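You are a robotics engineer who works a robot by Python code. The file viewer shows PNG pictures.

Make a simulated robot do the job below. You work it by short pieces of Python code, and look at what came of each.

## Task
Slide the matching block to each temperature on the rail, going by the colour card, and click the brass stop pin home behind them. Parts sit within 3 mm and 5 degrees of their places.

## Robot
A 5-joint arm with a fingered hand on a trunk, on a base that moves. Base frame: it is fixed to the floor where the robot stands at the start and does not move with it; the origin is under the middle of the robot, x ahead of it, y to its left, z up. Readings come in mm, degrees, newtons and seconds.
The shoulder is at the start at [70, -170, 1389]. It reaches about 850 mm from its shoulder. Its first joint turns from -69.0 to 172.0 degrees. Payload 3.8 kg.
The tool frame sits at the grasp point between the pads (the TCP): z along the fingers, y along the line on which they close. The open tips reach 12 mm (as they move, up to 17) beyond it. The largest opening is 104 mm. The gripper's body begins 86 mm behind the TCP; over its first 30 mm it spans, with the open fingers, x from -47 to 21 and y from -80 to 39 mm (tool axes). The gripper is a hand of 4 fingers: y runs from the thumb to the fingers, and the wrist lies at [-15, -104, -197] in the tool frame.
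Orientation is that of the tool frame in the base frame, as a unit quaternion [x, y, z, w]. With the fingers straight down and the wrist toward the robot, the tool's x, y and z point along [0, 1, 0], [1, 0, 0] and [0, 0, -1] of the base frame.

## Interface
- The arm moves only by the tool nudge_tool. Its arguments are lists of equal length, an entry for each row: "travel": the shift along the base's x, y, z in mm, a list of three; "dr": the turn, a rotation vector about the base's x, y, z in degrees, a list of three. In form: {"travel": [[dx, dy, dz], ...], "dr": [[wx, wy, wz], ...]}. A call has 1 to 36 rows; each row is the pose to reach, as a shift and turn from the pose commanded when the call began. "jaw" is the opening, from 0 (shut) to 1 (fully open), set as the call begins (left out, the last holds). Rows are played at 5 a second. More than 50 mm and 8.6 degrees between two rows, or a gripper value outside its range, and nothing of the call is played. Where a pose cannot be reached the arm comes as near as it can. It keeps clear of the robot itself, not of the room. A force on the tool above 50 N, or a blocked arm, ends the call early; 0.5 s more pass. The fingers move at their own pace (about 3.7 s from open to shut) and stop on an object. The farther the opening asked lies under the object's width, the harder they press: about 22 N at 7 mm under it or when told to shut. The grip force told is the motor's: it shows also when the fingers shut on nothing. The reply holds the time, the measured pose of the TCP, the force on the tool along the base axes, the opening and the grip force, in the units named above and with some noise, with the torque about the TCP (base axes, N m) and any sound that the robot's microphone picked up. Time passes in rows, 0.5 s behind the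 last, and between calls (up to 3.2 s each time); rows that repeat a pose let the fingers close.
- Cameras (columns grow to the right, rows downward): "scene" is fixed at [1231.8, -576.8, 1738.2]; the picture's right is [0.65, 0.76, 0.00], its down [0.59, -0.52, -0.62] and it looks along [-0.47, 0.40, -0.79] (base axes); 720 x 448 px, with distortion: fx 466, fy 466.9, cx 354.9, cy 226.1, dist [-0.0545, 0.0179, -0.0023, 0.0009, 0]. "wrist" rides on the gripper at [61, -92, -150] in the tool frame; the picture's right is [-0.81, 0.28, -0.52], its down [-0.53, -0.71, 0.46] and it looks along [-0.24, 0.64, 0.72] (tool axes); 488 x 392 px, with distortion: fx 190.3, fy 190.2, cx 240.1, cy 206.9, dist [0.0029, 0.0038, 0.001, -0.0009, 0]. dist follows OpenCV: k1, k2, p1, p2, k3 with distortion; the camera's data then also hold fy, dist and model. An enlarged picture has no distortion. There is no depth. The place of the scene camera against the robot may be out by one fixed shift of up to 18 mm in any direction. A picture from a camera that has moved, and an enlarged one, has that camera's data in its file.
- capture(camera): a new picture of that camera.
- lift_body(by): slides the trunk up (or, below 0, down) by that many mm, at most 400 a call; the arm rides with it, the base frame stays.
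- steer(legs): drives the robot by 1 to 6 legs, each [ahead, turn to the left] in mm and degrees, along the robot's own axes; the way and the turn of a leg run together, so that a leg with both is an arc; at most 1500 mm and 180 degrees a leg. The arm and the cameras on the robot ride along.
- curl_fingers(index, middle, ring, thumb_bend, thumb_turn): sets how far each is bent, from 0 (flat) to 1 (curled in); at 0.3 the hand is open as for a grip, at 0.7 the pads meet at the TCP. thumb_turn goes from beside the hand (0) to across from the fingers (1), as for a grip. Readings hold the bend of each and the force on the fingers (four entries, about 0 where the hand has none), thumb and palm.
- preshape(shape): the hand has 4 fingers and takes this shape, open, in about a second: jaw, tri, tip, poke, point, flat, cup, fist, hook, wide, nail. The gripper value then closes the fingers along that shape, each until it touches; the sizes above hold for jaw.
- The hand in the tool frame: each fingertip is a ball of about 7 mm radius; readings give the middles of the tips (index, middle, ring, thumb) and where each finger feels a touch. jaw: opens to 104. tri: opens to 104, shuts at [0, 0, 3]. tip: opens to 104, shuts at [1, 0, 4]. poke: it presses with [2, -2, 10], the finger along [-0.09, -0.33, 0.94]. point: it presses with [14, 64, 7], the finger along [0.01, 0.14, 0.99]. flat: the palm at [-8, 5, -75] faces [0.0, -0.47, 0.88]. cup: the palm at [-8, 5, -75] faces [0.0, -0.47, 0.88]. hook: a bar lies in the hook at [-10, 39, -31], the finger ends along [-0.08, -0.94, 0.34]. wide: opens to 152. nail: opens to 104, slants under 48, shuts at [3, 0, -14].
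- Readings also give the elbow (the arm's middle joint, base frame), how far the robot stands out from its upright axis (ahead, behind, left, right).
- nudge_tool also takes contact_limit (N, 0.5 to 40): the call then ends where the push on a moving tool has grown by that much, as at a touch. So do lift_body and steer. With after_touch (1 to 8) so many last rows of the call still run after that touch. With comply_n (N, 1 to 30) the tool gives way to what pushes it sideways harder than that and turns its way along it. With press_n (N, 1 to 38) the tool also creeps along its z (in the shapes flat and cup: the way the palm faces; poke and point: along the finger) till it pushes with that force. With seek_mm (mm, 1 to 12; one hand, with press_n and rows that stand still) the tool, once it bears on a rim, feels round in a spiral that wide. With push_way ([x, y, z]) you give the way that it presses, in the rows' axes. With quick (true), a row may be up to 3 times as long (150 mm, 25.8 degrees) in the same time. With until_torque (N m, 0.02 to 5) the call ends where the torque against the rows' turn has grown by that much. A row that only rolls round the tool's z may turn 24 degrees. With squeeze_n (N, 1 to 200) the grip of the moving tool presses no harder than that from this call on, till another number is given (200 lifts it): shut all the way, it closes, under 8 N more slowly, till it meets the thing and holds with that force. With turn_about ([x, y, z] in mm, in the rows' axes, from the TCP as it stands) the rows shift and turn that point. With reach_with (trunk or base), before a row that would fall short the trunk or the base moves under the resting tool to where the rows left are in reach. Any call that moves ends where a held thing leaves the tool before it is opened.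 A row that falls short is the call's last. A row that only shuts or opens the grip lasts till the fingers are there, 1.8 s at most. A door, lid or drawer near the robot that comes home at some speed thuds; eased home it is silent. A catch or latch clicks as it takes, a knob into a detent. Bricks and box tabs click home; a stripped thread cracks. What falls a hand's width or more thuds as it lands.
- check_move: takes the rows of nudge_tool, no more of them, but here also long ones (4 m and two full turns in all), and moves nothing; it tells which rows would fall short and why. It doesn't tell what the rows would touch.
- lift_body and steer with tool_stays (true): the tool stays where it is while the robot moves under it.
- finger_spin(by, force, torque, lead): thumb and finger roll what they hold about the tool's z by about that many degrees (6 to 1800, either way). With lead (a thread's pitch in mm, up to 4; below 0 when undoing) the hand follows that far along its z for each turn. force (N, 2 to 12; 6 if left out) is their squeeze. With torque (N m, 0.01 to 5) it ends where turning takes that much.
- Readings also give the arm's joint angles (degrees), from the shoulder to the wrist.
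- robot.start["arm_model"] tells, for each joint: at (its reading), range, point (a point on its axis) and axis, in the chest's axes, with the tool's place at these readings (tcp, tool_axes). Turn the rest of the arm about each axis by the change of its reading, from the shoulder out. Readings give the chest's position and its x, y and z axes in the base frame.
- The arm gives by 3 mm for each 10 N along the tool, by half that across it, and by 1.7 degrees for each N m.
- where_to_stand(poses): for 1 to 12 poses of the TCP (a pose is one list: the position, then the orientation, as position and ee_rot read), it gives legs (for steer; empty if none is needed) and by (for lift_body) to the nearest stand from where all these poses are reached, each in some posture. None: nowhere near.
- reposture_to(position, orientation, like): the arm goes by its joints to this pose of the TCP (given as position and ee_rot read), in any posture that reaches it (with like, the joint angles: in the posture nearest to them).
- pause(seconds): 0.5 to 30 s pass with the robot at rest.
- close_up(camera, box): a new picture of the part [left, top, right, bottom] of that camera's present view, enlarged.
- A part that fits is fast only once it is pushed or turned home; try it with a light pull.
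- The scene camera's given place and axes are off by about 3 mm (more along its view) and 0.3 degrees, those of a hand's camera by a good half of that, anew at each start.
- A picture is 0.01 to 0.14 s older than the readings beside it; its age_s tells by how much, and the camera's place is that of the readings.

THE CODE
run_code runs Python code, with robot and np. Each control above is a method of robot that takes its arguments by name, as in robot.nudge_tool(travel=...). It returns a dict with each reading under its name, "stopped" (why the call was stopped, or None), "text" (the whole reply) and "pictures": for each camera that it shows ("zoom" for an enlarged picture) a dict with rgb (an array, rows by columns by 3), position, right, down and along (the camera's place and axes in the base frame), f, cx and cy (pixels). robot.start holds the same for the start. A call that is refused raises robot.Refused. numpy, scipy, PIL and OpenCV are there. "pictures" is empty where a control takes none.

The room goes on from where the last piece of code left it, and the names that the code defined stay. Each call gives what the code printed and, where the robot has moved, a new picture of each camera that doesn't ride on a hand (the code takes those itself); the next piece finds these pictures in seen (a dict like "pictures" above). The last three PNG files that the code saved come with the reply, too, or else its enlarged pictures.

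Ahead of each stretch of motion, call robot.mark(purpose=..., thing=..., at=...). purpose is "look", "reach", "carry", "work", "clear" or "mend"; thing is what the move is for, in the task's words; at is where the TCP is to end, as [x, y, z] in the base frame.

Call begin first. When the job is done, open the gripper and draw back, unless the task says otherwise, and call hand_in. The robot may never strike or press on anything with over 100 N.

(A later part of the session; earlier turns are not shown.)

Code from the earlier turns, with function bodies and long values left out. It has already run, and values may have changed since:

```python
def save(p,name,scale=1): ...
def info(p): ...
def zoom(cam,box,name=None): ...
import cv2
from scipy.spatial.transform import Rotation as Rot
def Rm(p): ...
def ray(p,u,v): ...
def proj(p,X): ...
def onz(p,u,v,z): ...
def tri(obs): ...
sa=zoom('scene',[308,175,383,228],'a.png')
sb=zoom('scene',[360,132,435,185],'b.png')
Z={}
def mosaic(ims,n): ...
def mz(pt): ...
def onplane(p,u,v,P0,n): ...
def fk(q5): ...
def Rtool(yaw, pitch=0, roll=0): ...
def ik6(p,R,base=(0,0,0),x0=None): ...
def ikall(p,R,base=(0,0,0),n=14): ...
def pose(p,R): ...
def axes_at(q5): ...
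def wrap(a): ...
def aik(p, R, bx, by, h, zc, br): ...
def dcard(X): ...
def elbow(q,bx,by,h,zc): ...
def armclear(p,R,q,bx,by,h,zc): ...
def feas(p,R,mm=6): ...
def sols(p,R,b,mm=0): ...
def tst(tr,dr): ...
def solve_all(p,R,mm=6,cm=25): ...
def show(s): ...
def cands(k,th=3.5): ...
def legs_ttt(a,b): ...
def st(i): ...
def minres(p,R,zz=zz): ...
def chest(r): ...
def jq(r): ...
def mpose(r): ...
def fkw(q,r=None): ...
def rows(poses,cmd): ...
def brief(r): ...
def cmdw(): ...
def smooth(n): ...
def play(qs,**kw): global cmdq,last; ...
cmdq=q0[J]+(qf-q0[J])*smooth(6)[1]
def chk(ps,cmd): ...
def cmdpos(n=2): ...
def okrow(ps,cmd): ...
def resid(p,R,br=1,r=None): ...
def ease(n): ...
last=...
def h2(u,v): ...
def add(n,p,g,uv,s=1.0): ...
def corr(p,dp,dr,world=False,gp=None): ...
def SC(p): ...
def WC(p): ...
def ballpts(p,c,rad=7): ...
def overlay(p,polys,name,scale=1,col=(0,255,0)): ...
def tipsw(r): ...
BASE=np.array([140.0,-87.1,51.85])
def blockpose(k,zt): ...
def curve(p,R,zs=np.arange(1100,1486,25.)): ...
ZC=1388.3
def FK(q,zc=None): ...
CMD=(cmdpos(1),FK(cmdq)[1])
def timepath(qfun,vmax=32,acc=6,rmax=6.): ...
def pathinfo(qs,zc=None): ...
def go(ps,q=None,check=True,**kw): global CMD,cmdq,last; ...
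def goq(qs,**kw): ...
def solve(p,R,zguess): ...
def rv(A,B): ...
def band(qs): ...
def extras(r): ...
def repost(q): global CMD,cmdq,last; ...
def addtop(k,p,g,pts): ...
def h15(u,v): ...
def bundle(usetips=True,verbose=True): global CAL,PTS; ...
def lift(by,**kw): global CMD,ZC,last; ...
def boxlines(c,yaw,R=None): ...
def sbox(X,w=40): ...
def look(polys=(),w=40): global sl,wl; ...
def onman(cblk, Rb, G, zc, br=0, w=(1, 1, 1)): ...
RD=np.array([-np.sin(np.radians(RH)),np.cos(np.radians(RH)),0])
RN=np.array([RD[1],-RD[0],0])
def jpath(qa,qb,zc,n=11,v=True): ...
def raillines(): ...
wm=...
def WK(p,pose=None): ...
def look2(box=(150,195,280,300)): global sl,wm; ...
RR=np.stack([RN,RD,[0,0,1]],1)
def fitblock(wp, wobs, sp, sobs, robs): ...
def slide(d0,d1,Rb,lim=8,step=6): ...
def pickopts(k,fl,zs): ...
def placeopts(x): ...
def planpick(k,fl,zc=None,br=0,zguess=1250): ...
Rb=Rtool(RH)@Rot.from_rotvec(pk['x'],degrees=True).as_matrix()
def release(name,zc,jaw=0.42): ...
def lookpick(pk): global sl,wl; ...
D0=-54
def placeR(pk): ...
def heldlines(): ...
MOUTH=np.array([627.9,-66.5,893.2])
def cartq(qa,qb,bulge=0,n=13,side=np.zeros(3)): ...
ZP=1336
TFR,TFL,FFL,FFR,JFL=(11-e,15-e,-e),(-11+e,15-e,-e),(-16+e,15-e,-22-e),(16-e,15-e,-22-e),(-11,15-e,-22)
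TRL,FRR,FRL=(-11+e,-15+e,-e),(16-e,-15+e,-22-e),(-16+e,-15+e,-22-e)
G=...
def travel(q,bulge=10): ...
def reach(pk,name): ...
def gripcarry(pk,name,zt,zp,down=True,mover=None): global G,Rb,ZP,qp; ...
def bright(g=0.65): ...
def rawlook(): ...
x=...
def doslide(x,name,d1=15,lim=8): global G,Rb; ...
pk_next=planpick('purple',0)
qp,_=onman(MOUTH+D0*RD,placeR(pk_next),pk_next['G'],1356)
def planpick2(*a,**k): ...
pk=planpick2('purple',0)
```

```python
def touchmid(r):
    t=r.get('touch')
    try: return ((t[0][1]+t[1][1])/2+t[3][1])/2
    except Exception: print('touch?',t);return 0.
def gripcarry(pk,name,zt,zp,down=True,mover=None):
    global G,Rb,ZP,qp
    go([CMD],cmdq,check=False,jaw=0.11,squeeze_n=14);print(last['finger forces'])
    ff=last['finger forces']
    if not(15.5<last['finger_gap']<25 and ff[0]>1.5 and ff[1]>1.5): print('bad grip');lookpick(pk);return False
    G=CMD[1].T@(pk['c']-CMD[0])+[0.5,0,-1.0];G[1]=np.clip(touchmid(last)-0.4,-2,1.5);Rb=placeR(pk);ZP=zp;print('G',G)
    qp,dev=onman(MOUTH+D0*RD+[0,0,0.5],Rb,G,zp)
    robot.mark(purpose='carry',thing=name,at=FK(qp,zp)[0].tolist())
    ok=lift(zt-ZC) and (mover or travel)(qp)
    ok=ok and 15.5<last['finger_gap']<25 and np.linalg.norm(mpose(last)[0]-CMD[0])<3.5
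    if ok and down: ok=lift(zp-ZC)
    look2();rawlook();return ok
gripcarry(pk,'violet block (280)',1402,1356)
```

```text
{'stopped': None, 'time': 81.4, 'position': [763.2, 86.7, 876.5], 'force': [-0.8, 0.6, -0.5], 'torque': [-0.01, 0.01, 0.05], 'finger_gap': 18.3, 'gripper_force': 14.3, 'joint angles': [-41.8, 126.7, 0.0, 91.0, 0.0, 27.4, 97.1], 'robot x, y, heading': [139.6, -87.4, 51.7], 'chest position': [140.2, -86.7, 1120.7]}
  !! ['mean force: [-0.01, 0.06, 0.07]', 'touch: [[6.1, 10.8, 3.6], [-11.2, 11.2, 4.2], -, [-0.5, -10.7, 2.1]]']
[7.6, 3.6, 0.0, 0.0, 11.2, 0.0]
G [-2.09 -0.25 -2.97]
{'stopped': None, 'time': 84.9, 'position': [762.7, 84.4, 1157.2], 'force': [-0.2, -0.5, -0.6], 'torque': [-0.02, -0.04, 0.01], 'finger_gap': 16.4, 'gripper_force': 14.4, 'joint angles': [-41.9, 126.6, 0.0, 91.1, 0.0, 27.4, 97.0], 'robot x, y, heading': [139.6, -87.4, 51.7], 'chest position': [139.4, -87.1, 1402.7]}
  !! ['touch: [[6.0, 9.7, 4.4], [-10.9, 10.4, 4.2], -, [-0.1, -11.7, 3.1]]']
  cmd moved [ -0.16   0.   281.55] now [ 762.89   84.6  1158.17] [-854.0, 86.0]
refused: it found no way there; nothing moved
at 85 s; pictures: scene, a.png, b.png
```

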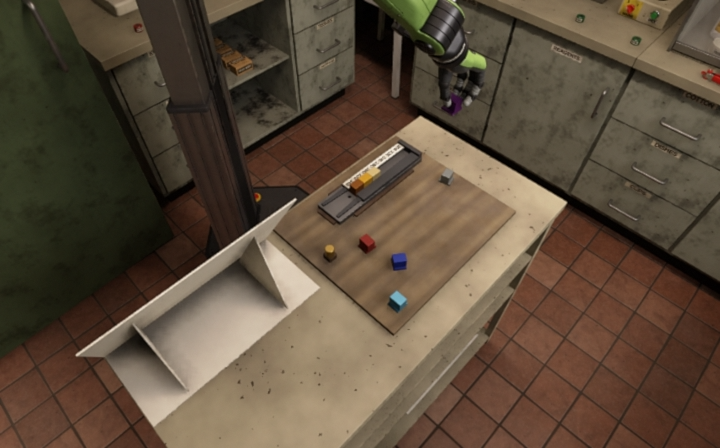

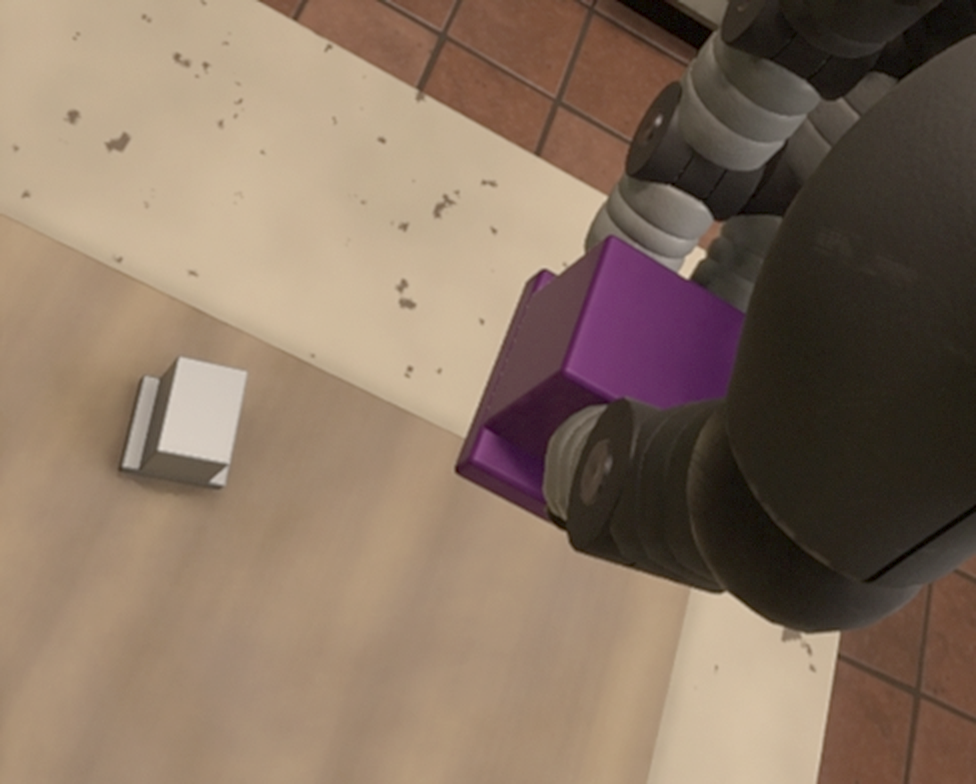

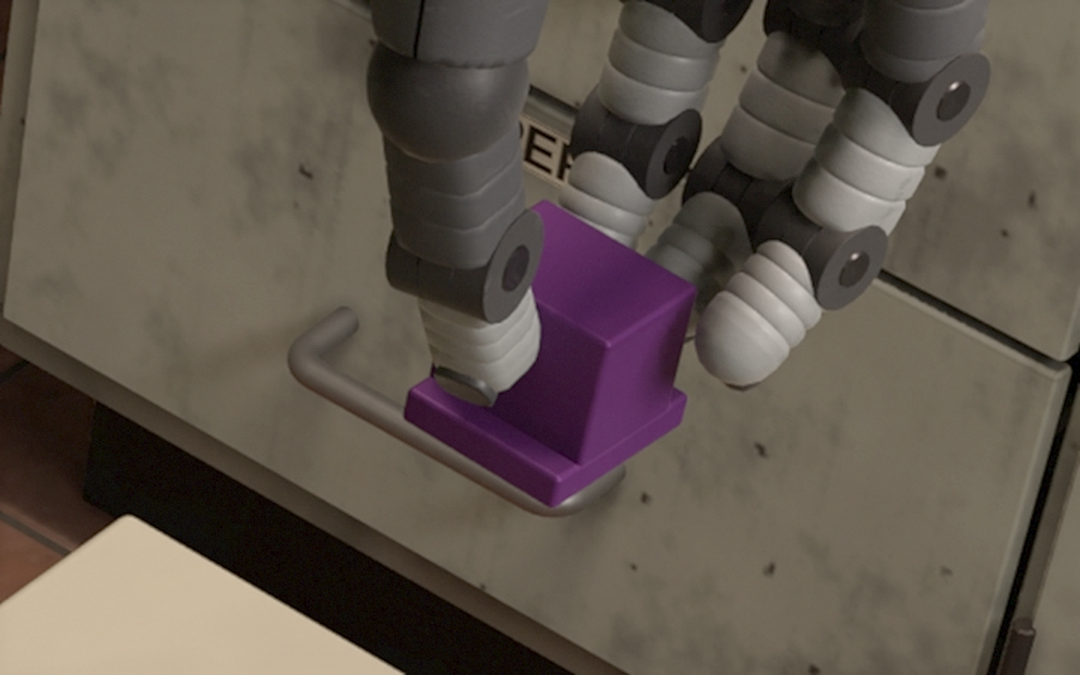

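```python
def rowmove(q,bulge=10,vmax=28,acc=5,side=np.zeros(3)):
    qs=timepath(cartq(cmdq,q,bulge,side=side),vmax=vmax,acc=acc);pathinfo(qs);print([FK(a)[0].round().tolist() for a in qs[::3]])
    return goq(qs) or travel(q)
G[1]=-1.3;qp,dev=onman(MOUTH+D0*RD+[0,0,0.5],Rb,G,ZP)
qs=timepath(cartq(cmdq,qp,10),vmax=28,acc=5)
if min(FK(q)[0][2] for q in qs)>930 and min(float(armclear(*FK(q),q,*BASE,ZC)) for q in qs)>60:
    if rowmove(qp) and 15.5<last['finger_gap']<25 and np.linalg.norm(mpose(last)[0]-CMD[0])<3.5: lift(ZP-ZC)
look2();rawlook()
```

```text
rows 22 lowest tip 925 clear 131 max tilt 8
[[762.0, 84.0, 1155.0], [756.0, 75.0, 1129.0], [740.0, 62.0, 1087.0], [717.0, 44.0, 1065.0], [685.0, -7.0, 1033.0], [659.0, -70.0, 989.0], [640.0, -105.0, 954.0], [633.0, -118.0, 937.0]]
{'stopped': None, 'time': 89.7, 'position': [633.6, -118.2, 936.7], 'force': [0.2, 0.5, -1.7], 'torque': [-0.03, 0.0, 0.02], 'finger_gap': 16.1, 'gripper_force': 14.1, 'joint angles': [-43.8, 57.9, 0.0, 125.0, 0.0, -66.8, 93.6], 'robot x, y, heading': [139.6, -87.4, 51.7], 'chest position': [139.6, -87.3, 1403.0]}
  !! ['touch: [[6.1, 9.7, 3.5], [-11.9, 9.7, 3.5], -, [0.2, -11.6, 2.7]]']
{'stopped': None, 'time': 90.8, 'position': [634.4, -117.7, 890.0], 'force': [0.0, -0.2, -1.0], 'torque': [0.01, 0.0, 0.01], 'finger_gap': 16.1, 'gripper_force': 13.7, 'joint angles': [-44.2, 58.5, 0.0, 125.5, 0.0, -67.0, 94.4], 'robot x, y, heading': [139.6, -87.4, 51.7], 'chest position': [141.4, -87.2, 1355.6]}
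  !! ['touch: [[6.2, 10.3, 4.3], [-10.7, 10.2, 3.6], -, [-0.6, -12.0, 2.5]]']
  cmd moved [  0.33   0.18 -46.47] now [ 633.48 -117.89  890.86] [-808.0, 132.0]
at 91 s; pictures: scene, a.png, b.png
```

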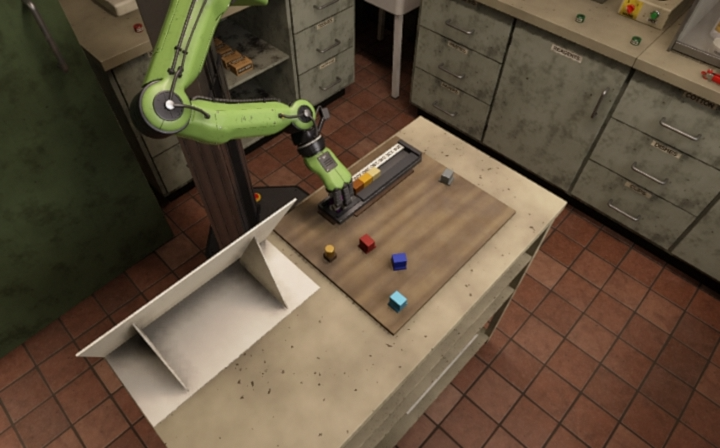

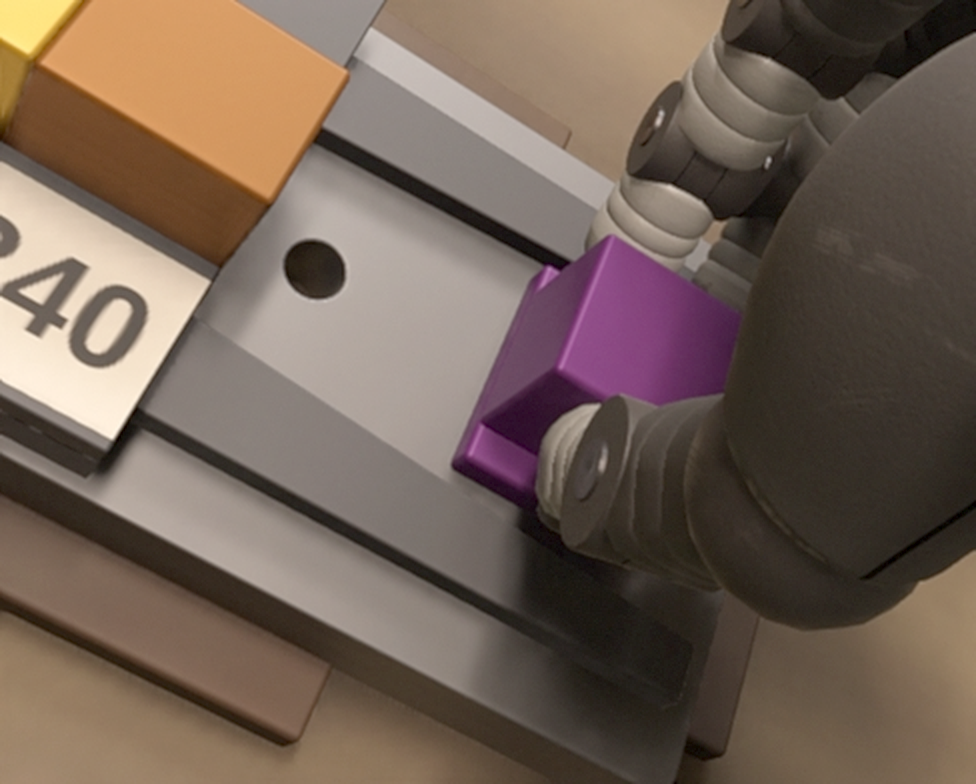

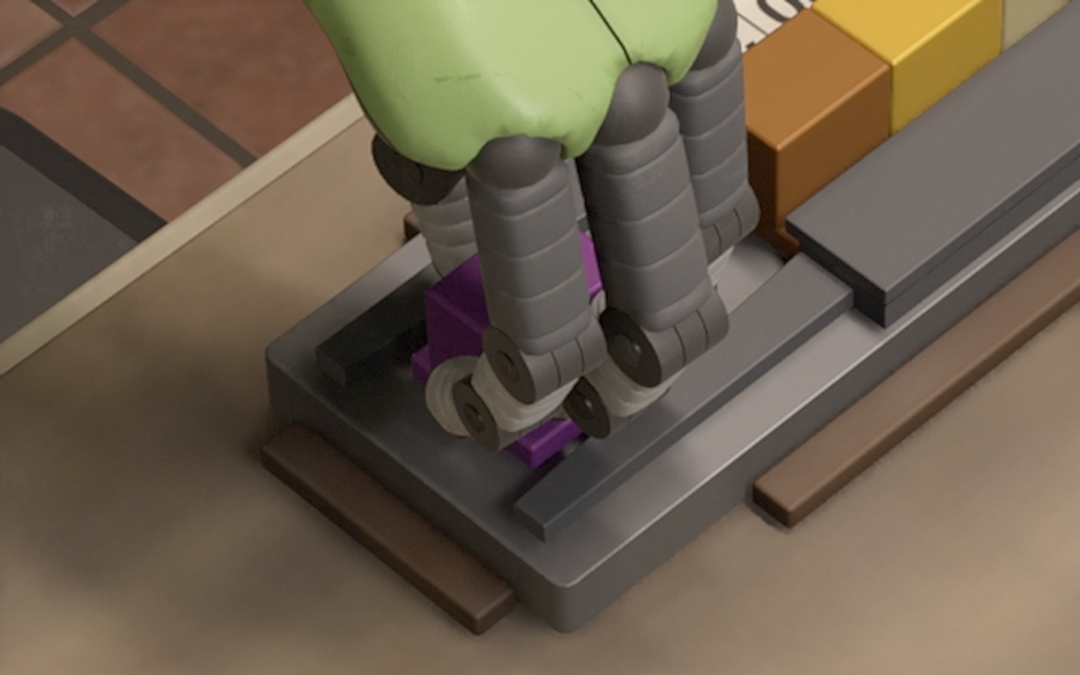

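```python
x=fitblock(wm,[(TFR,(610,236)),(TFL,(559,369)),(FFL,(465,458)),(FFR,(547,265)),(JFL,(481,422))],sl,[(TRL,(426,292)),(FRR,(532,452)),(FRL,(412,358))],[('hole',(315,269.5)),('lipLi',(219,268))])
print('offset from model',RR.T@x[:3],G+CMD[1].T@x[:3])
if np.abs(x[:3]).max()<2.2 and np.abs(x[3:6]).max()<3: doslide(x,'violet block (280)')
pk_next=planpick2('dblue',0,1410);print(pk_next)
jpath(cmdq,pk_next['q'],1460);print(placeopts(pk_next['x']))
qp_,_=onman(MOUTH+D0*RD,placeR(pk_next),pk_next['G'],1350);jpath(pk_next['q'],qp_,1470)
```

```text
top (n,s,z) [  0.38 -54.17  -0.31] foot [  0.3  -53.9   -0.31] rot [0.56 0.16 0.41] cam [-0.05  0.34 -0.11] rms 0.7354968370024392
offset from model [ 0.22 -0.4  -0.42] [-2.49 -1.09 -2.55]
max lean [0.95 0.21 0.14]
{'stopped': None, 'time': 93.9, 'position': [627.4, -49.3, 890.4], 'force': [0.5, -1.8, -2.7], 'torque': [-0.02, -0.02, -0.04], 'finger_gap': 16.4, 'gripper_force': 13.6, 'joint angles': [-26.4, 38.6, 0.0, 124.8, 0.0, -78.6, 70.9], 'robot x, y, heading': [139.6, -87.4, 51.7], 'chest position': [141.4, -87.4, 1355.7]}
  !! ['touch: [[6.5, 9.6, 3.6], [-11.2, 10.3, 4.0], -, [0.8, -11.7, 3.0]]']
[7.4, 4.6, 0.0, 0.1, 12.1, 0.0]
{'k': 'dblue', 'c': array([ 846.83, -118.31,  878.6 ]), 'yaw': np.float64(-32.48072850911199), 'q': array([  7.09,  38.34,  66.37, -69.08,  80.68]), 'zc': 1410.8, 'x': array([-1.44, -0.83,  0.02]), 'G': array([-2.68,  0.05, -2.68]), 'p': array([ 848.27, -116.09,  876.68])}
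[[628.0, -49.0, 996.0], [656.0, -52.0, 984.0], [683.0, -57.0, 974.0], [709.0, -62.0, 965.0], [734.0, -69.0, 957.0], [758.0, -75.0, 950.0], [780.0, -83.0, 944.0], [800.0, -91.0, 938.0], [818.0, -99.0, 934.0], [834.0, -108.0, 930.0], [848.0, -116.0, 926.0]]
rows 31 lowest tip 913 clear 140 max tilt 2
(np.float64(1.5766749814817826), 1332, array(14.17), array([-46.09,  64.28, 129.74, -71.42, 100.03]))
[[848.0, -116.0, 936.0], [842.0, -128.0, 945.0], [833.0, -135.0, 954.0], [820.0, -140.0, 963.0], [804.0, -141.0, 971.0], [785.0, -140.0, 978.0], [762.0, -137.0, 985.0], [735.0, -132.0, 991.0], [704.0, -127.0, 998.0], [670.0, -122.0, 1004.0], [632.0, -118.0, 1011.0]]
rows 31 lowest tip 923 clear 104 max tilt 8
at 94 s; pictures: scene, a.png, b.png
```

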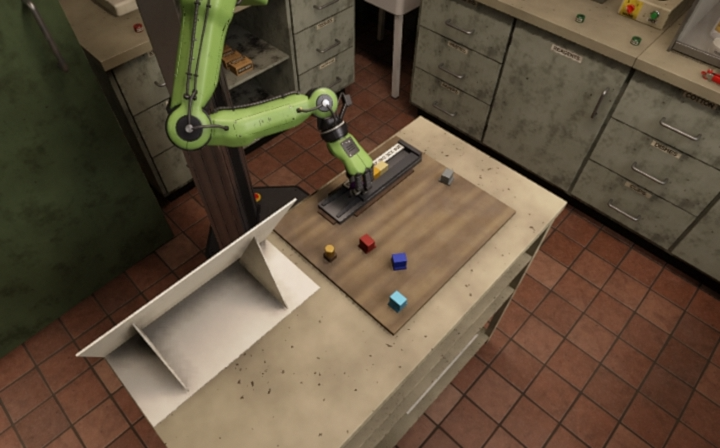

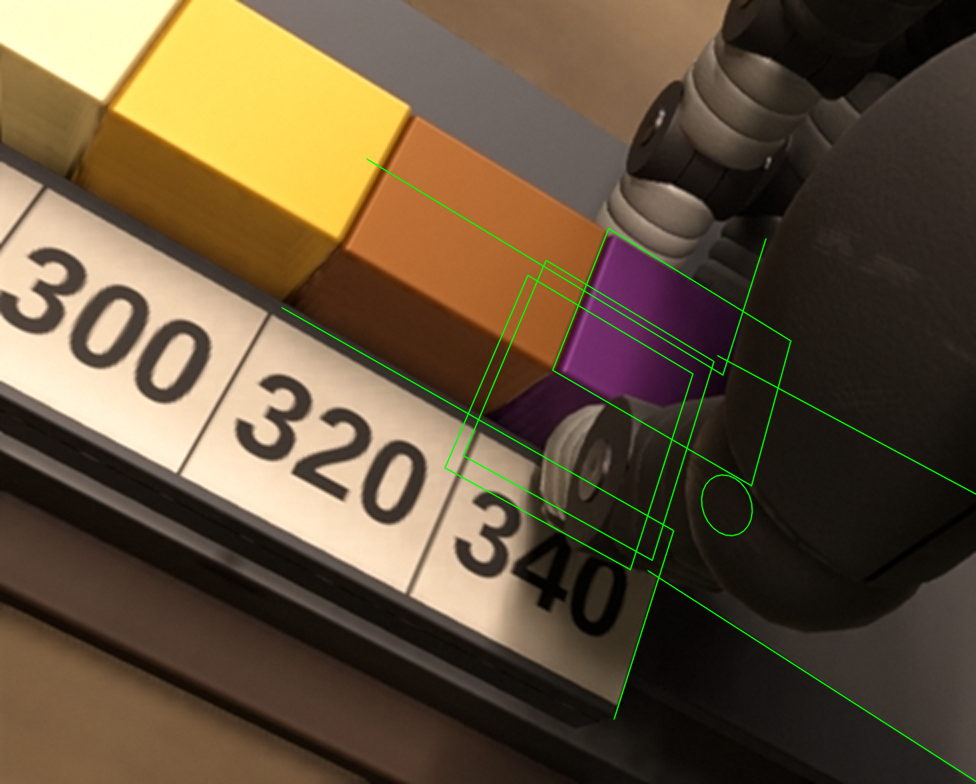

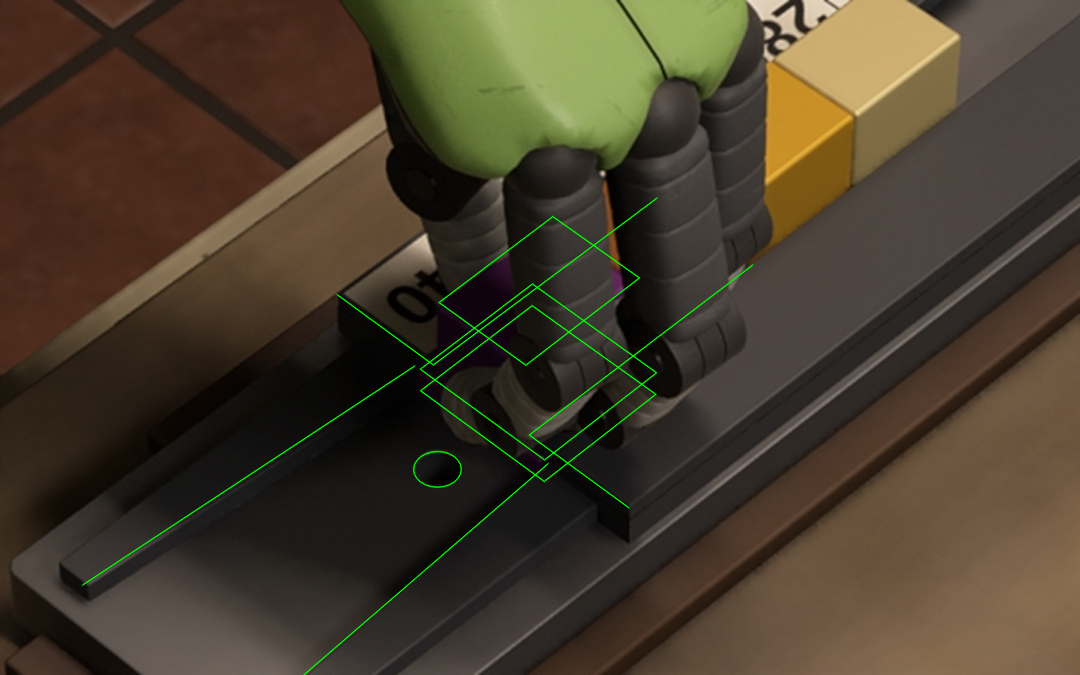

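```python
pk=pk_next
if release('violet block (280)',1460): reach(pk,'dark blue block (300)')
def railshift():
    a=zoom('scene',[308,175,383,228]);out=[]
    g0,g1=[cv2.Laplacian(cv2.GaussianBlur(np.log(p['rgb'].mean(2).astype('float32')+10),(0,0),1.5),cv2.CV_32F) for p in (sa,a)]
    for (u,v) in ((165,255),(292,352),(392,185),(255,408)):
        m=cv2.matchTemplate(g1[v-34:v+34,u-34:u+34],g0[v-22:v+22,u-22:u+22],cv2.TM_CCOEFF_NORMED);m2=cv2.resize(m,None,fx=5,fy=5,interpolation=cv2.INTER_CUBIC);j,i=np.unravel_index(m2.argmax(),m2.shape)
        du,dv=(i+.5)/5-.5-12,(j+.5)/5-.5-12;d=RR.T@(onz(SC(sa),u+du,v+dv,868)-onz(SC(sa),u,v,868));out.append((d[:2].round(1).tolist(),round(float(m.max()),2)))
    print('rail shift (n,s): guides, hole, cleat',out);return a
save(railshift(),'c.png',1.5)
```

```text
{'stopped': None, 'time': 95.3, 'position': [626.9, -48.9, 891.0], 'force': [0.7, -0.5, -0.2], 'torque': [-0.02, 0.0, 0.01], 'finger_gap': 42.8, 'gripper_force': 0.0, 'joint angles': [-26.4, 38.5, 0.0, 124.8, 0.0, -78.6, 70.8], 'robot x, y, heading': [139.6, -87.4, 51.7], 'chest position': [141.2, -87.3, 1355.7]}
  !! ['mean force: [0.4, -0.56, -0.31]']
{'stopped': None, 'time': 97.0, 'position': [627.0, -48.8, 995.3], 'force': [0.2, 0.2, 0.3], 'torque': [-0.01, 0.01, 0.02], 'finger_gap': 42.8, 'gripper_force': 0.0, 'joint angles': [-26.4, 38.4, 0.0, 124.7, 0.0, -78.5, 70.7], 'robot x, y, heading': [139.6, -87.4, 51.7], 'chest position': [139.3, -87.5, 1460.2]}
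  cmd moved [ -0.82   0.19 104.5 ] now [627.01 -48.74 995.78] [-913.0, 27.0]
{'stopped': None, 'time': 99.5, 'position': [848.3, -115.9, 925.7], 'force': [0.1, 0.5, -0.3], 'torque': [-0.03, -0.02, -0.02], 'finger_gap': 42.8, 'gripper_force': 0.1, 'joint angles': [7.0, 38.3, 0.0, 66.5, 0.0, -69.0, 80.6], 'robot x, y, heading': [139.6, -87.4, 51.7], 'chest position': [139.2, -87.6, 1460.1]}
  err [ 0.03  0.19 -0.14] [-0.09  0.05  0.15] [-0.09 -0.04  0.13  0.08 -0.08]
{'stopped': None, 'time': 100.7, 'position': [847.8, -116.1, 877.1], 'force': [0.6, -0.4, 0.2], 'torque': [0.0, -0.02, 0.01], 'finger_gap': 42.8, 'gripper_force': 0.0, 'joint angles': [7.1, 38.3, 0.0, 66.3, 0.0, -68.8, 80.5], 'robot x, y, heading': [139.6, -87.4, 51.7], 'chest position': [139.9, -87.0, 1412.0]}
  cmd moved [ -0.07  -0.06 -49.08] now [ 848.19 -116.15  876.76] [-863.0, 77.0]
rail shift (n,s): guides, hole, cleat [([-0.2, 0.8], 0.95), ([-0.2, 0.7], 0.96), ([-0.1, 0.7], 0.92), ([-0.2, 0.7], 0.91)]
at 101 s; pictures: scene, a.png, b.png, c.png
```

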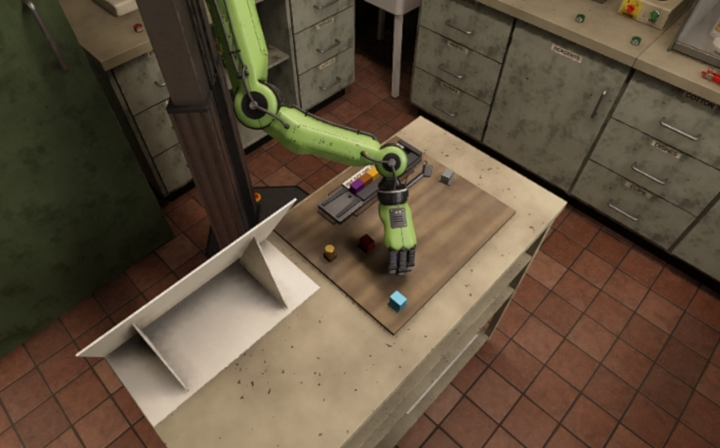

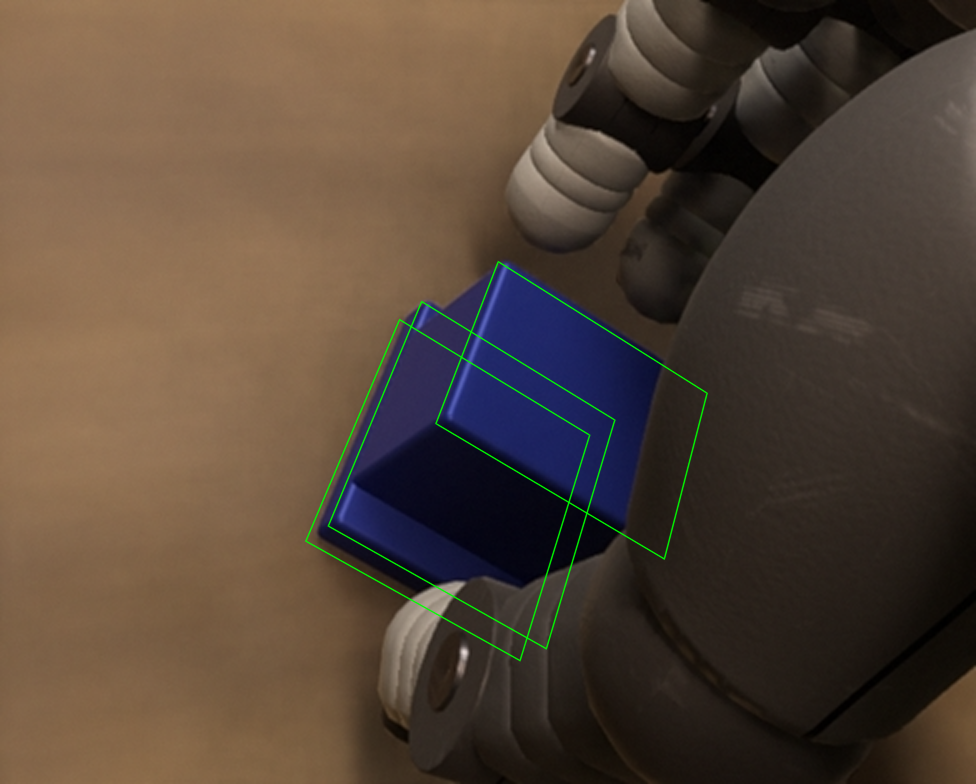

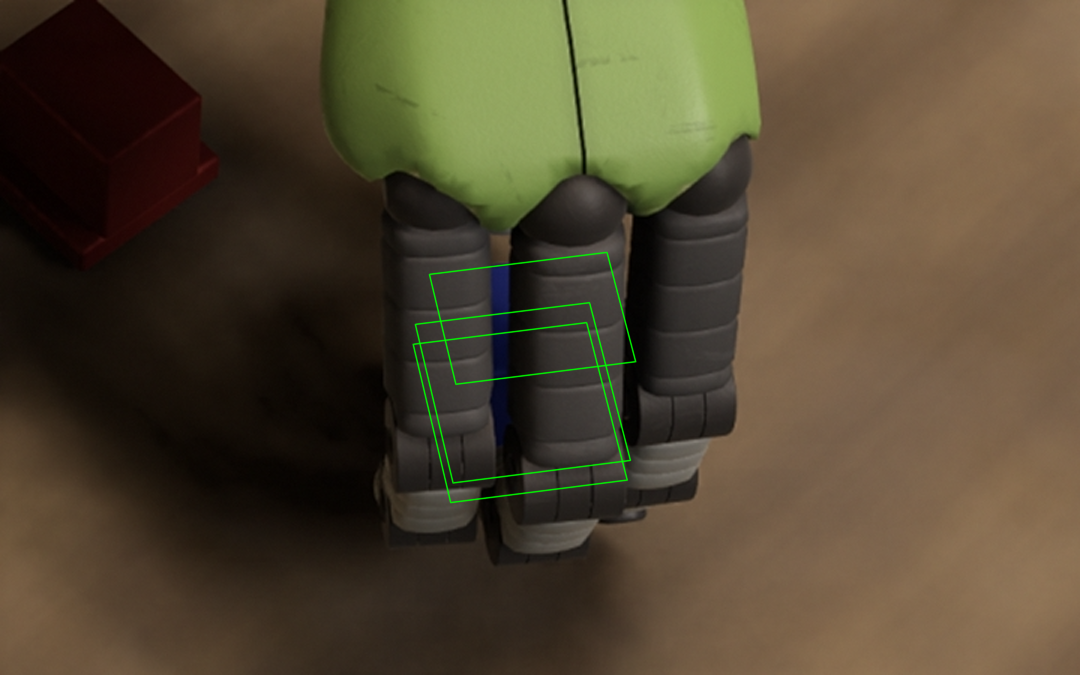

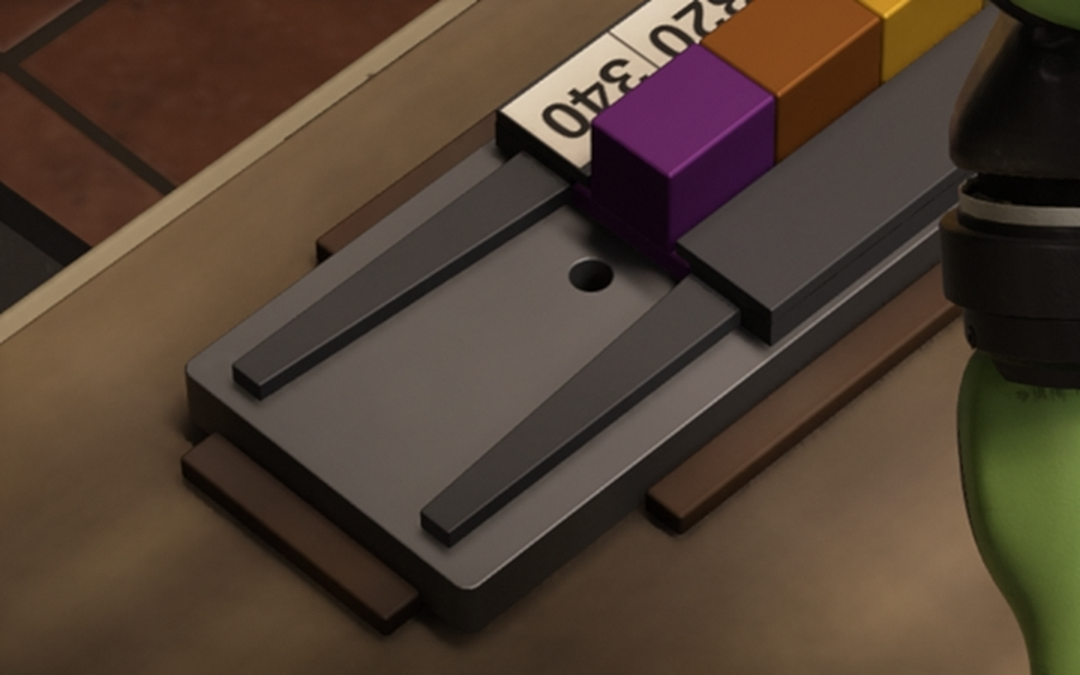

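```python
def shifts(p0,p1,pts,z):
    g0,g1=[cv2.Laplacian(cv2.GaussianBlur(np.log(p['rgb'].mean(2).astype('float32')+10),(0,0),1.5),cv2.CV_32F) for p in (p0,p1)];out=[]
    for (u,v) in pts:
        m=cv2.matchTemplate(g1[v-34:v+34,u-34:u+34],g0[v-22:v+22,u-22:u+22],cv2.TM_CCOEFF_NORMED);m2=cv2.resize(m,None,fx=5,fy=5,interpolation=cv2.INTER_CUBIC);j,i=np.unravel_index(m2.argmax(),m2.shape)
        du,dv=(i+.5)/5-.5-12,(j+.5)/5-.5-12;d=RR.T@(onz(SC(p0),u+du,v+dv,z)-onz(SC(p0),u,v,z));out.append([du,dv,d[0],d[1],m.max()])
    return np.array(out)
sb2=zoom('scene',[360,132,435,185]);print(shifts(sb,sb2,[(480,66),(595,160),(535,110),(630,78)],838));print(info(sb),info(sb2))
gripcarry(pk,'dark blue block (300)',1468,1334,mover=rowmove)
```

```text
[[ 0.    0.    0.    0.    1.  ]
 [ 0.4  -0.4  -0.03  0.24  0.94]
 [ 0.    0.    0.    0.    0.98]
 [ 0.    0.    0.    0.    1.  ]]
{'position': array([1231.8, -576.8, 1738.2]), 'right': array([0.65, 0.76, 0.  ]), 'down': array([ 0.59, -0.52, -0.62]), 'along': array([-0.47,  0.4 , -0.79]), 'f': 3953.8, 'cx': -2.2, 'cy': 798.0, 'age_s': 0.075} {'position': array([1231.8, -576.8, 1738.2]), 'right': array([0.65, 0.76, 0.  ]), 'down': array([ 0.59, -0.52, -0.62]), 'along': array([-0.47,  0.4 , -0.79]), 'f': 3953.8, 'cx': -2.2, 'cy': 798.0, 'age_s': 0.097}
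{'stopped': None, 'time': 102.0, 'position': [849.9, -116.9, 877.1], 'force': [0.4, 0.1, 0.3], 'torque': [-0.01, -0.05, -0.01], 'finger_gap': 17.0, 'gripper_force': 14.5, 'joint angles': [7.1, 38.3, 0.0, 66.2, 0.0, -68.7, 80.5], 'robot x, y, heading': [139.6, -87.4, 51.7], 'chest position': [140.2, -86.9, 1412.0]}
  !! ['mean force: [-0.06, 0.18, 0.15]', 'touch: [[6.0, 10.1, 3.7], [-10.6, 10.1, 4.0], -, [0.1, -11.6, 2.8]]']
[7.8, 3.7, 0.0, 0.1, 11.6, 0.0]
G [-2.08 -1.15 -2.81]
{'stopped': None, 'time': 103.3, 'position': [847.8, -116.8, 932.9], 'force': [-0.4, 0.4, -1.3], 'torque': [0.0, -0.02, 0.0], 'finger_gap': 16.5, 'gripper_force': 13.7, 'joint angles': [7.0, 38.3, 0.0, 66.2, 0.0, -68.8, 80.6], 'robot x, y, heading': [139.6, -87.4, 51.7], 'chest position': [140.7, -87.6, 1468.7]}
  !! ['touch: [[6.5, 10.2, 4.6], [-10.7, 9.7, 4.8], -, [0.5, -12.1, 2.7]]']
  cmd moved [ 0.08  0.03 57.2 ] now [ 848.27 -116.12  933.96] [-921.0, 19.0]
rows 14 lowest tip 922 clear 128 max tilt 6
[[846.0, -116.0, 936.0], [818.0, -114.0, 951.0], [753.0, -113.0, 982.0], [679.0, -117.0, 1011.0], [638.0, -118.0, 1024.0]]
{'stopped': None, 'time': 106.3, 'position': [633.5, -116.1, 1023.8], 'force': [-0.1, 0.0, -1.7], 'torque': [0.02, -0.04, -0.02], 'finger_gap': 16.5, 'gripper_force': 14.1, 'joint angles': [-46.5, 63.8, 0.0, 129.1, 0.0, -70.2, 99.6], 'robot x, y, heading': [139.6, -87.4, 51.7], 'chest position': [140.3, -87.6, 1468.7]}
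  !! ['touch: [[5.6, 10.0, 3.5], [-10.7, 10.0, 4.2], -, [0.2, -11.8, 3.4]]']
{'stopped': None, 'time': 108.5, 'position': [633.4, -117.7, 890.1], 'force': [-0.5, 0.5, -1.3], 'torque': [-0.02, 0.02, 0.01], 'finger_gap': 16.6, 'gripper_force': 13.8, 'joint angles': [-46.6, 63.8, 0.0, 129.1, 0.0, -70.2, 99.7], 'robot x, y, heading': [139.6, -87.4, 51.7], 'chest position': [139.1, -87.8, 1336.5]}
  !! ['touch: [[7.0, 9.9, 3.7], [-10.8, 9.9, 3.4], -, [1.2, -12.2, 3.3]]']
  cmd moved [  -0.53    0.63 -135.69] now [ 632.59 -117.49  889.94] [-786.0, 154.0]
at 108 s; pictures: scene, a.png, b.png
```

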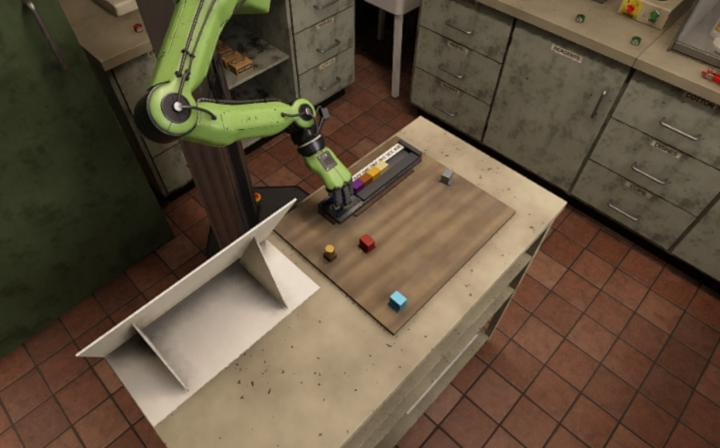

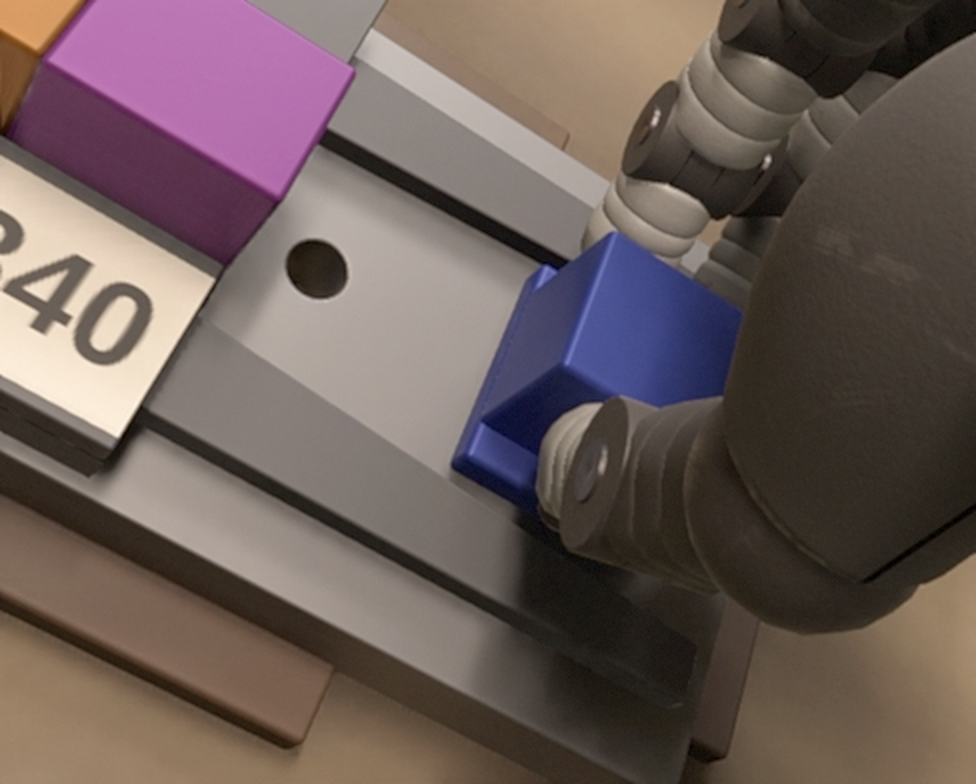

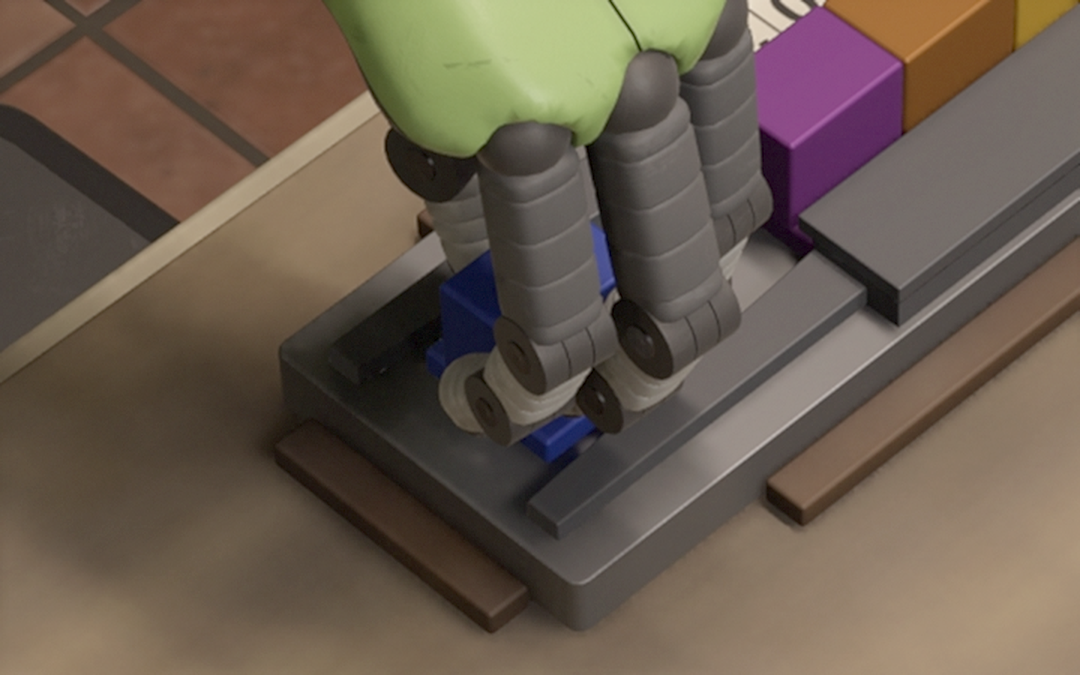

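```python
def moverail(dn,ds):
    global MOUTH
    d=dn*RN+ds*RD;MOUTH=MOUTH+d
    for n in ('hole','lipLi','lipRi'): PTS[n]=PTS[n]+d
moverail(-0.18,0.72);MOUTH[2]=893.1
x=fitblock(wm,[(TFR,(614,231)),(TFL,(565,364)),(FFL,(465,456)),(FFR,(545,264)),(JFL,(481,420))],sl,[(TRL,(440,286)),(FRR,(547,446)),(FRL,(427,350))],[('hole',(317.5,269)),('lipLi',(223,267))])
print('offset from model',RR.T@x[:3],G+CMD[1].T@x[:3])
if np.abs(x[:3]).max()<2.2 and np.abs(x[3:6]).max()<3: doslide(x,'dark blue block (300)',lim=7)
print(shifts(Z['lblue'],zoom('scene',[398-32,301-20,398+32,301+20]),[(343,110),(459,205),(384,276),(266,178)],878))
print(shifts(Z['grey'],zoom('scene',[446-32,177-20,446+32,177+20]),[(360,124),(445,157),(393,237),(307,202)],878))
pk_next=planpick2('lblue',180,1250);print(pk_next)
print(placeopts(pk_next['x']));jpath(cmdq,pk_next['q'],1400)
```

```text
top (n,s,z) [  0.16 -53.8    0.76] foot [ -0.21 -53.19   0.76] rot [1.24 0.76 0.1 ] cam [0.43 0.98 0.3 ] rms 0.5458851663376558
offset from model [0.58 0.19 1.12] [-1.91 -0.53 -3.91]
max lean [0.81 0.28 0.19]
{'stopped': None, 'time': 111.8, 'position': [626.6, -48.4, 889.8], 'force': [2.6, -2.4, -0.5], 'torque': [0.01, -0.09, -0.01], 'finger_gap': 16.6, 'gripper_force': 14.5, 'joint angles': [-26.4, 40.4, 0.0, 128.2, 0.0, -81.9, 71.6], 'robot x, y, heading': [139.6, -87.4, 51.7], 'chest position': [141.0, -86.8, 1334.9]}
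  !! ['touch: [[6.3, 10.2, 4.4], [-11.4, 10.2, 5.4], -, [1.0, -11.9, 3.2]]']
[8.8, 5.2, 0.0, 0.1, 11.8, 0.0]
[[ 1.2  -3.6  -0.35  0.74  0.97]
 [ 1.2  -3.6  -0.33  0.73  0.99]
 [ 1.2  -3.8  -0.36  0.75  0.98]
 [ 1.4  -3.8  -0.35  0.78  0.97]]
[[ 2.4  -1.8   0.04  0.86  0.97]
 [ 2.4  -0.8   0.24  0.59  0.64]
 [ 2.4  -2.    0.01  0.88  0.99]
 [ 2.4  -2.   -0.    0.89  0.98]]
{'k': 'lblue', 'c': array([ 918.22, -191.34,  878.6 ]), 'yaw': np.float64(-86.057013573141), 'q': array([ 38.89,  48.12,  41.2 , -97.75, 101.37]), 'zc': 1250.8, 'x': array([ 1.14,  1.64, -0.11]), 'G': array([-2.45, -0.15, -2.66]), 'p': array([ 920.75, -191.26,  876.81])}
(np.float64(1.2983838799732412), 1376, array(22.38), array([-41.81,  53.7 , 121.45, -63.26,  90.54]))
[[627.0, -49.0, 957.0], [680.0, -56.0, 950.0], [730.0, -66.0, 949.0], [776.0, -79.0, 953.0], [817.0, -94.0, 960.0], [851.0, -111.0, 971.0], [879.0, -129.0, 983.0], [900.0, -147.0, 995.0], [914.0, -164.0, 1006.0], [921.0, -179.0, 1017.0], [921.0, -191.0, 1026.0]]
rows 31 lowest tip 934 clear 131 max tilt 7
at 112 s; pictures: scene, a.png, b.png
```

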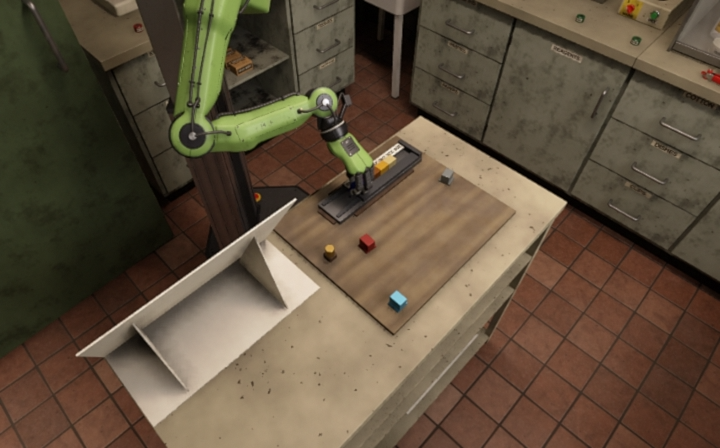

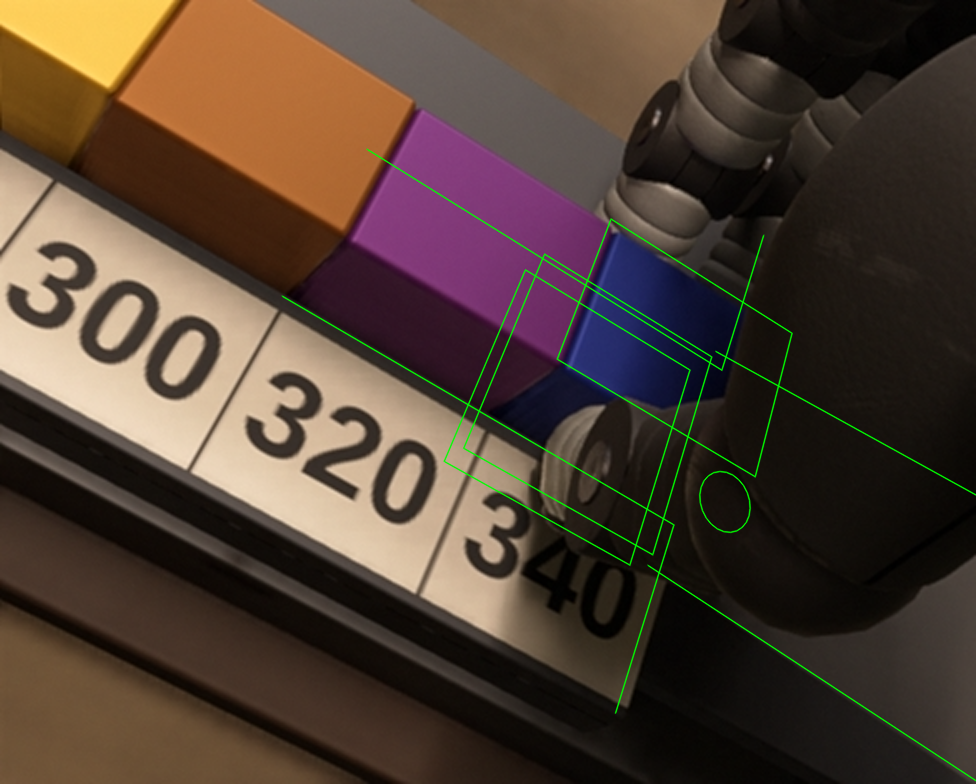

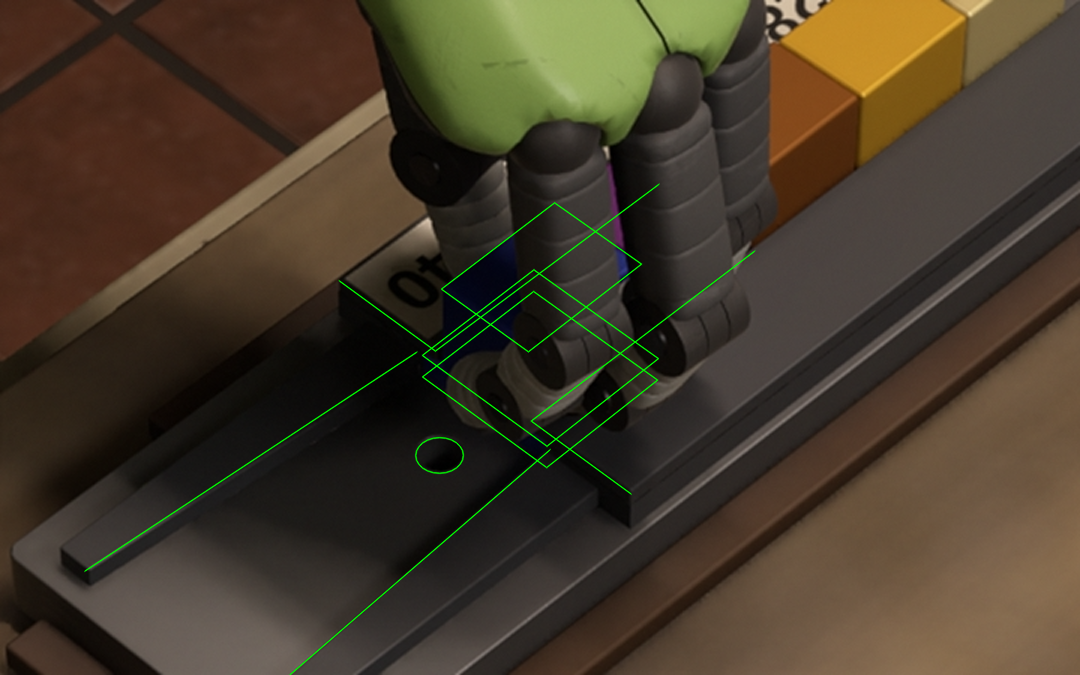

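```python
blockpose0=blockpose
DSH={'lblue':(-0.35,0.75),'grey':(0.0,0.88)}
def blockpose(k,zt):
    c,y=blockpose0(k,zt);d=DSH.get(k,(0,0));return c+d[0]*RN+d[1]*RD,y
pk=planpick2('lblue',180,1250)
if release('dark blue block (300)',1392): reach(pk,'light blue block (320)')
qp_,_=onman(MOUTH+D0*RD,placeR(pk),pk['G'],1376);jpath(pk['q'],qp_,1422);railshift();
```

```text
{'stopped': None, 'time': 113.2, 'position': [627.0, -47.9, 890.0], 'force': [-0.1, -0.2, 0.7], 'torque': [-0.01, 0.0, 0.01], 'finger_gap': 43.3, 'gripper_force': 0.1, 'joint angles': [-26.4, 40.2, 0.0, 128.2, 0.0, -81.9, 71.4], 'robot x, y, heading': [139.6, -87.4, 51.7], 'chest position': [140.5, -86.5, 1334.9]}
  !! ['mean force: [0.52, -0.37, -0.03]']
{'stopped': None, 'time': 114.4, 'position': [625.9, -48.2, 947.7], 'force': [0.1, 0.1, 0.6], 'torque': [0.02, 0.0, 0.04], 'finger_gap': 43.4, 'gripper_force': 0.1, 'joint angles': [-26.4, 40.3, 0.0, 128.3, 0.0, -82.0, 71.5], 'robot x, y, heading': [139.6, -87.4, 51.7], 'chest position': [138.7, -86.8, 1393.2]}
  cmd moved [-0.68  0.34 59.9 ] now [626.53 -48.57 949.22] [-846.0, 94.0]
{'stopped': None, 'time': 117.7, 'position': [920.6, -191.5, 1016.9], 'force': [-0.6, 0.0, 1.0], 'torque': [-0.01, 0.0, 0.01], 'finger_gap': 43.4, 'gripper_force': 0.0, 'joint angles': [38.8, 48.0, 0.0, 41.4, 0.0, -97.9, 101.4], 'robot x, y, heading': [139.6, -87.4, 51.7], 'chest position': [138.9, -86.7, 1393.1]}
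  err [ 0.26 -0.96 -1.39] [-0.05  0.09  0.08] [-0.03 -0.07  0.04  0.   -0.02]
{'stopped': None, 'time': 120.0, 'position': [919.6, -191.2, 877.5], 'force': [0.0, -0.8, 0.5], 'torque': [-0.03, 0.01, 0.03], 'finger_gap': 43.4, 'gripper_force': 0.1, 'joint angles': [38.8, 48.0, 0.0, 41.4, 0.0, -97.9, 101.4], 'robot x, y, heading': [139.6, -87.4, 51.7], 'chest position': [138.4, -87.5, 1252.3]}
  cmd moved [  -0.25   -0.1  -141.48] now [ 920.09 -190.63  876.81] [-705.0, 235.0]
[[920.0, -191.0, 1048.0], [925.0, -199.0, 1037.0], [925.0, -202.0, 1027.0], [918.0, -199.0, 1016.0], [903.0, -191.0, 1003.0], [880.0, -179.0, 989.0], [848.0, -166.0, 974.0], [807.0, -152.0, 959.0], [756.0, -138.0, 947.0], [697.0, -126.0, 938.0], [632.0, -117.0, 937.0]]
rows 31 lowest tip 923 clear 102 max tilt 14
rail shift (n,s): guides, hole, cleat [([-0.3, 1.1], 0.97), ([-0.3, 1.0], 0.97), ([-0.2, 1.1], 0.96), ([-0.3, 1.0], 0.93)]
at 120 s; pictures: scene, a.png, b.png
```

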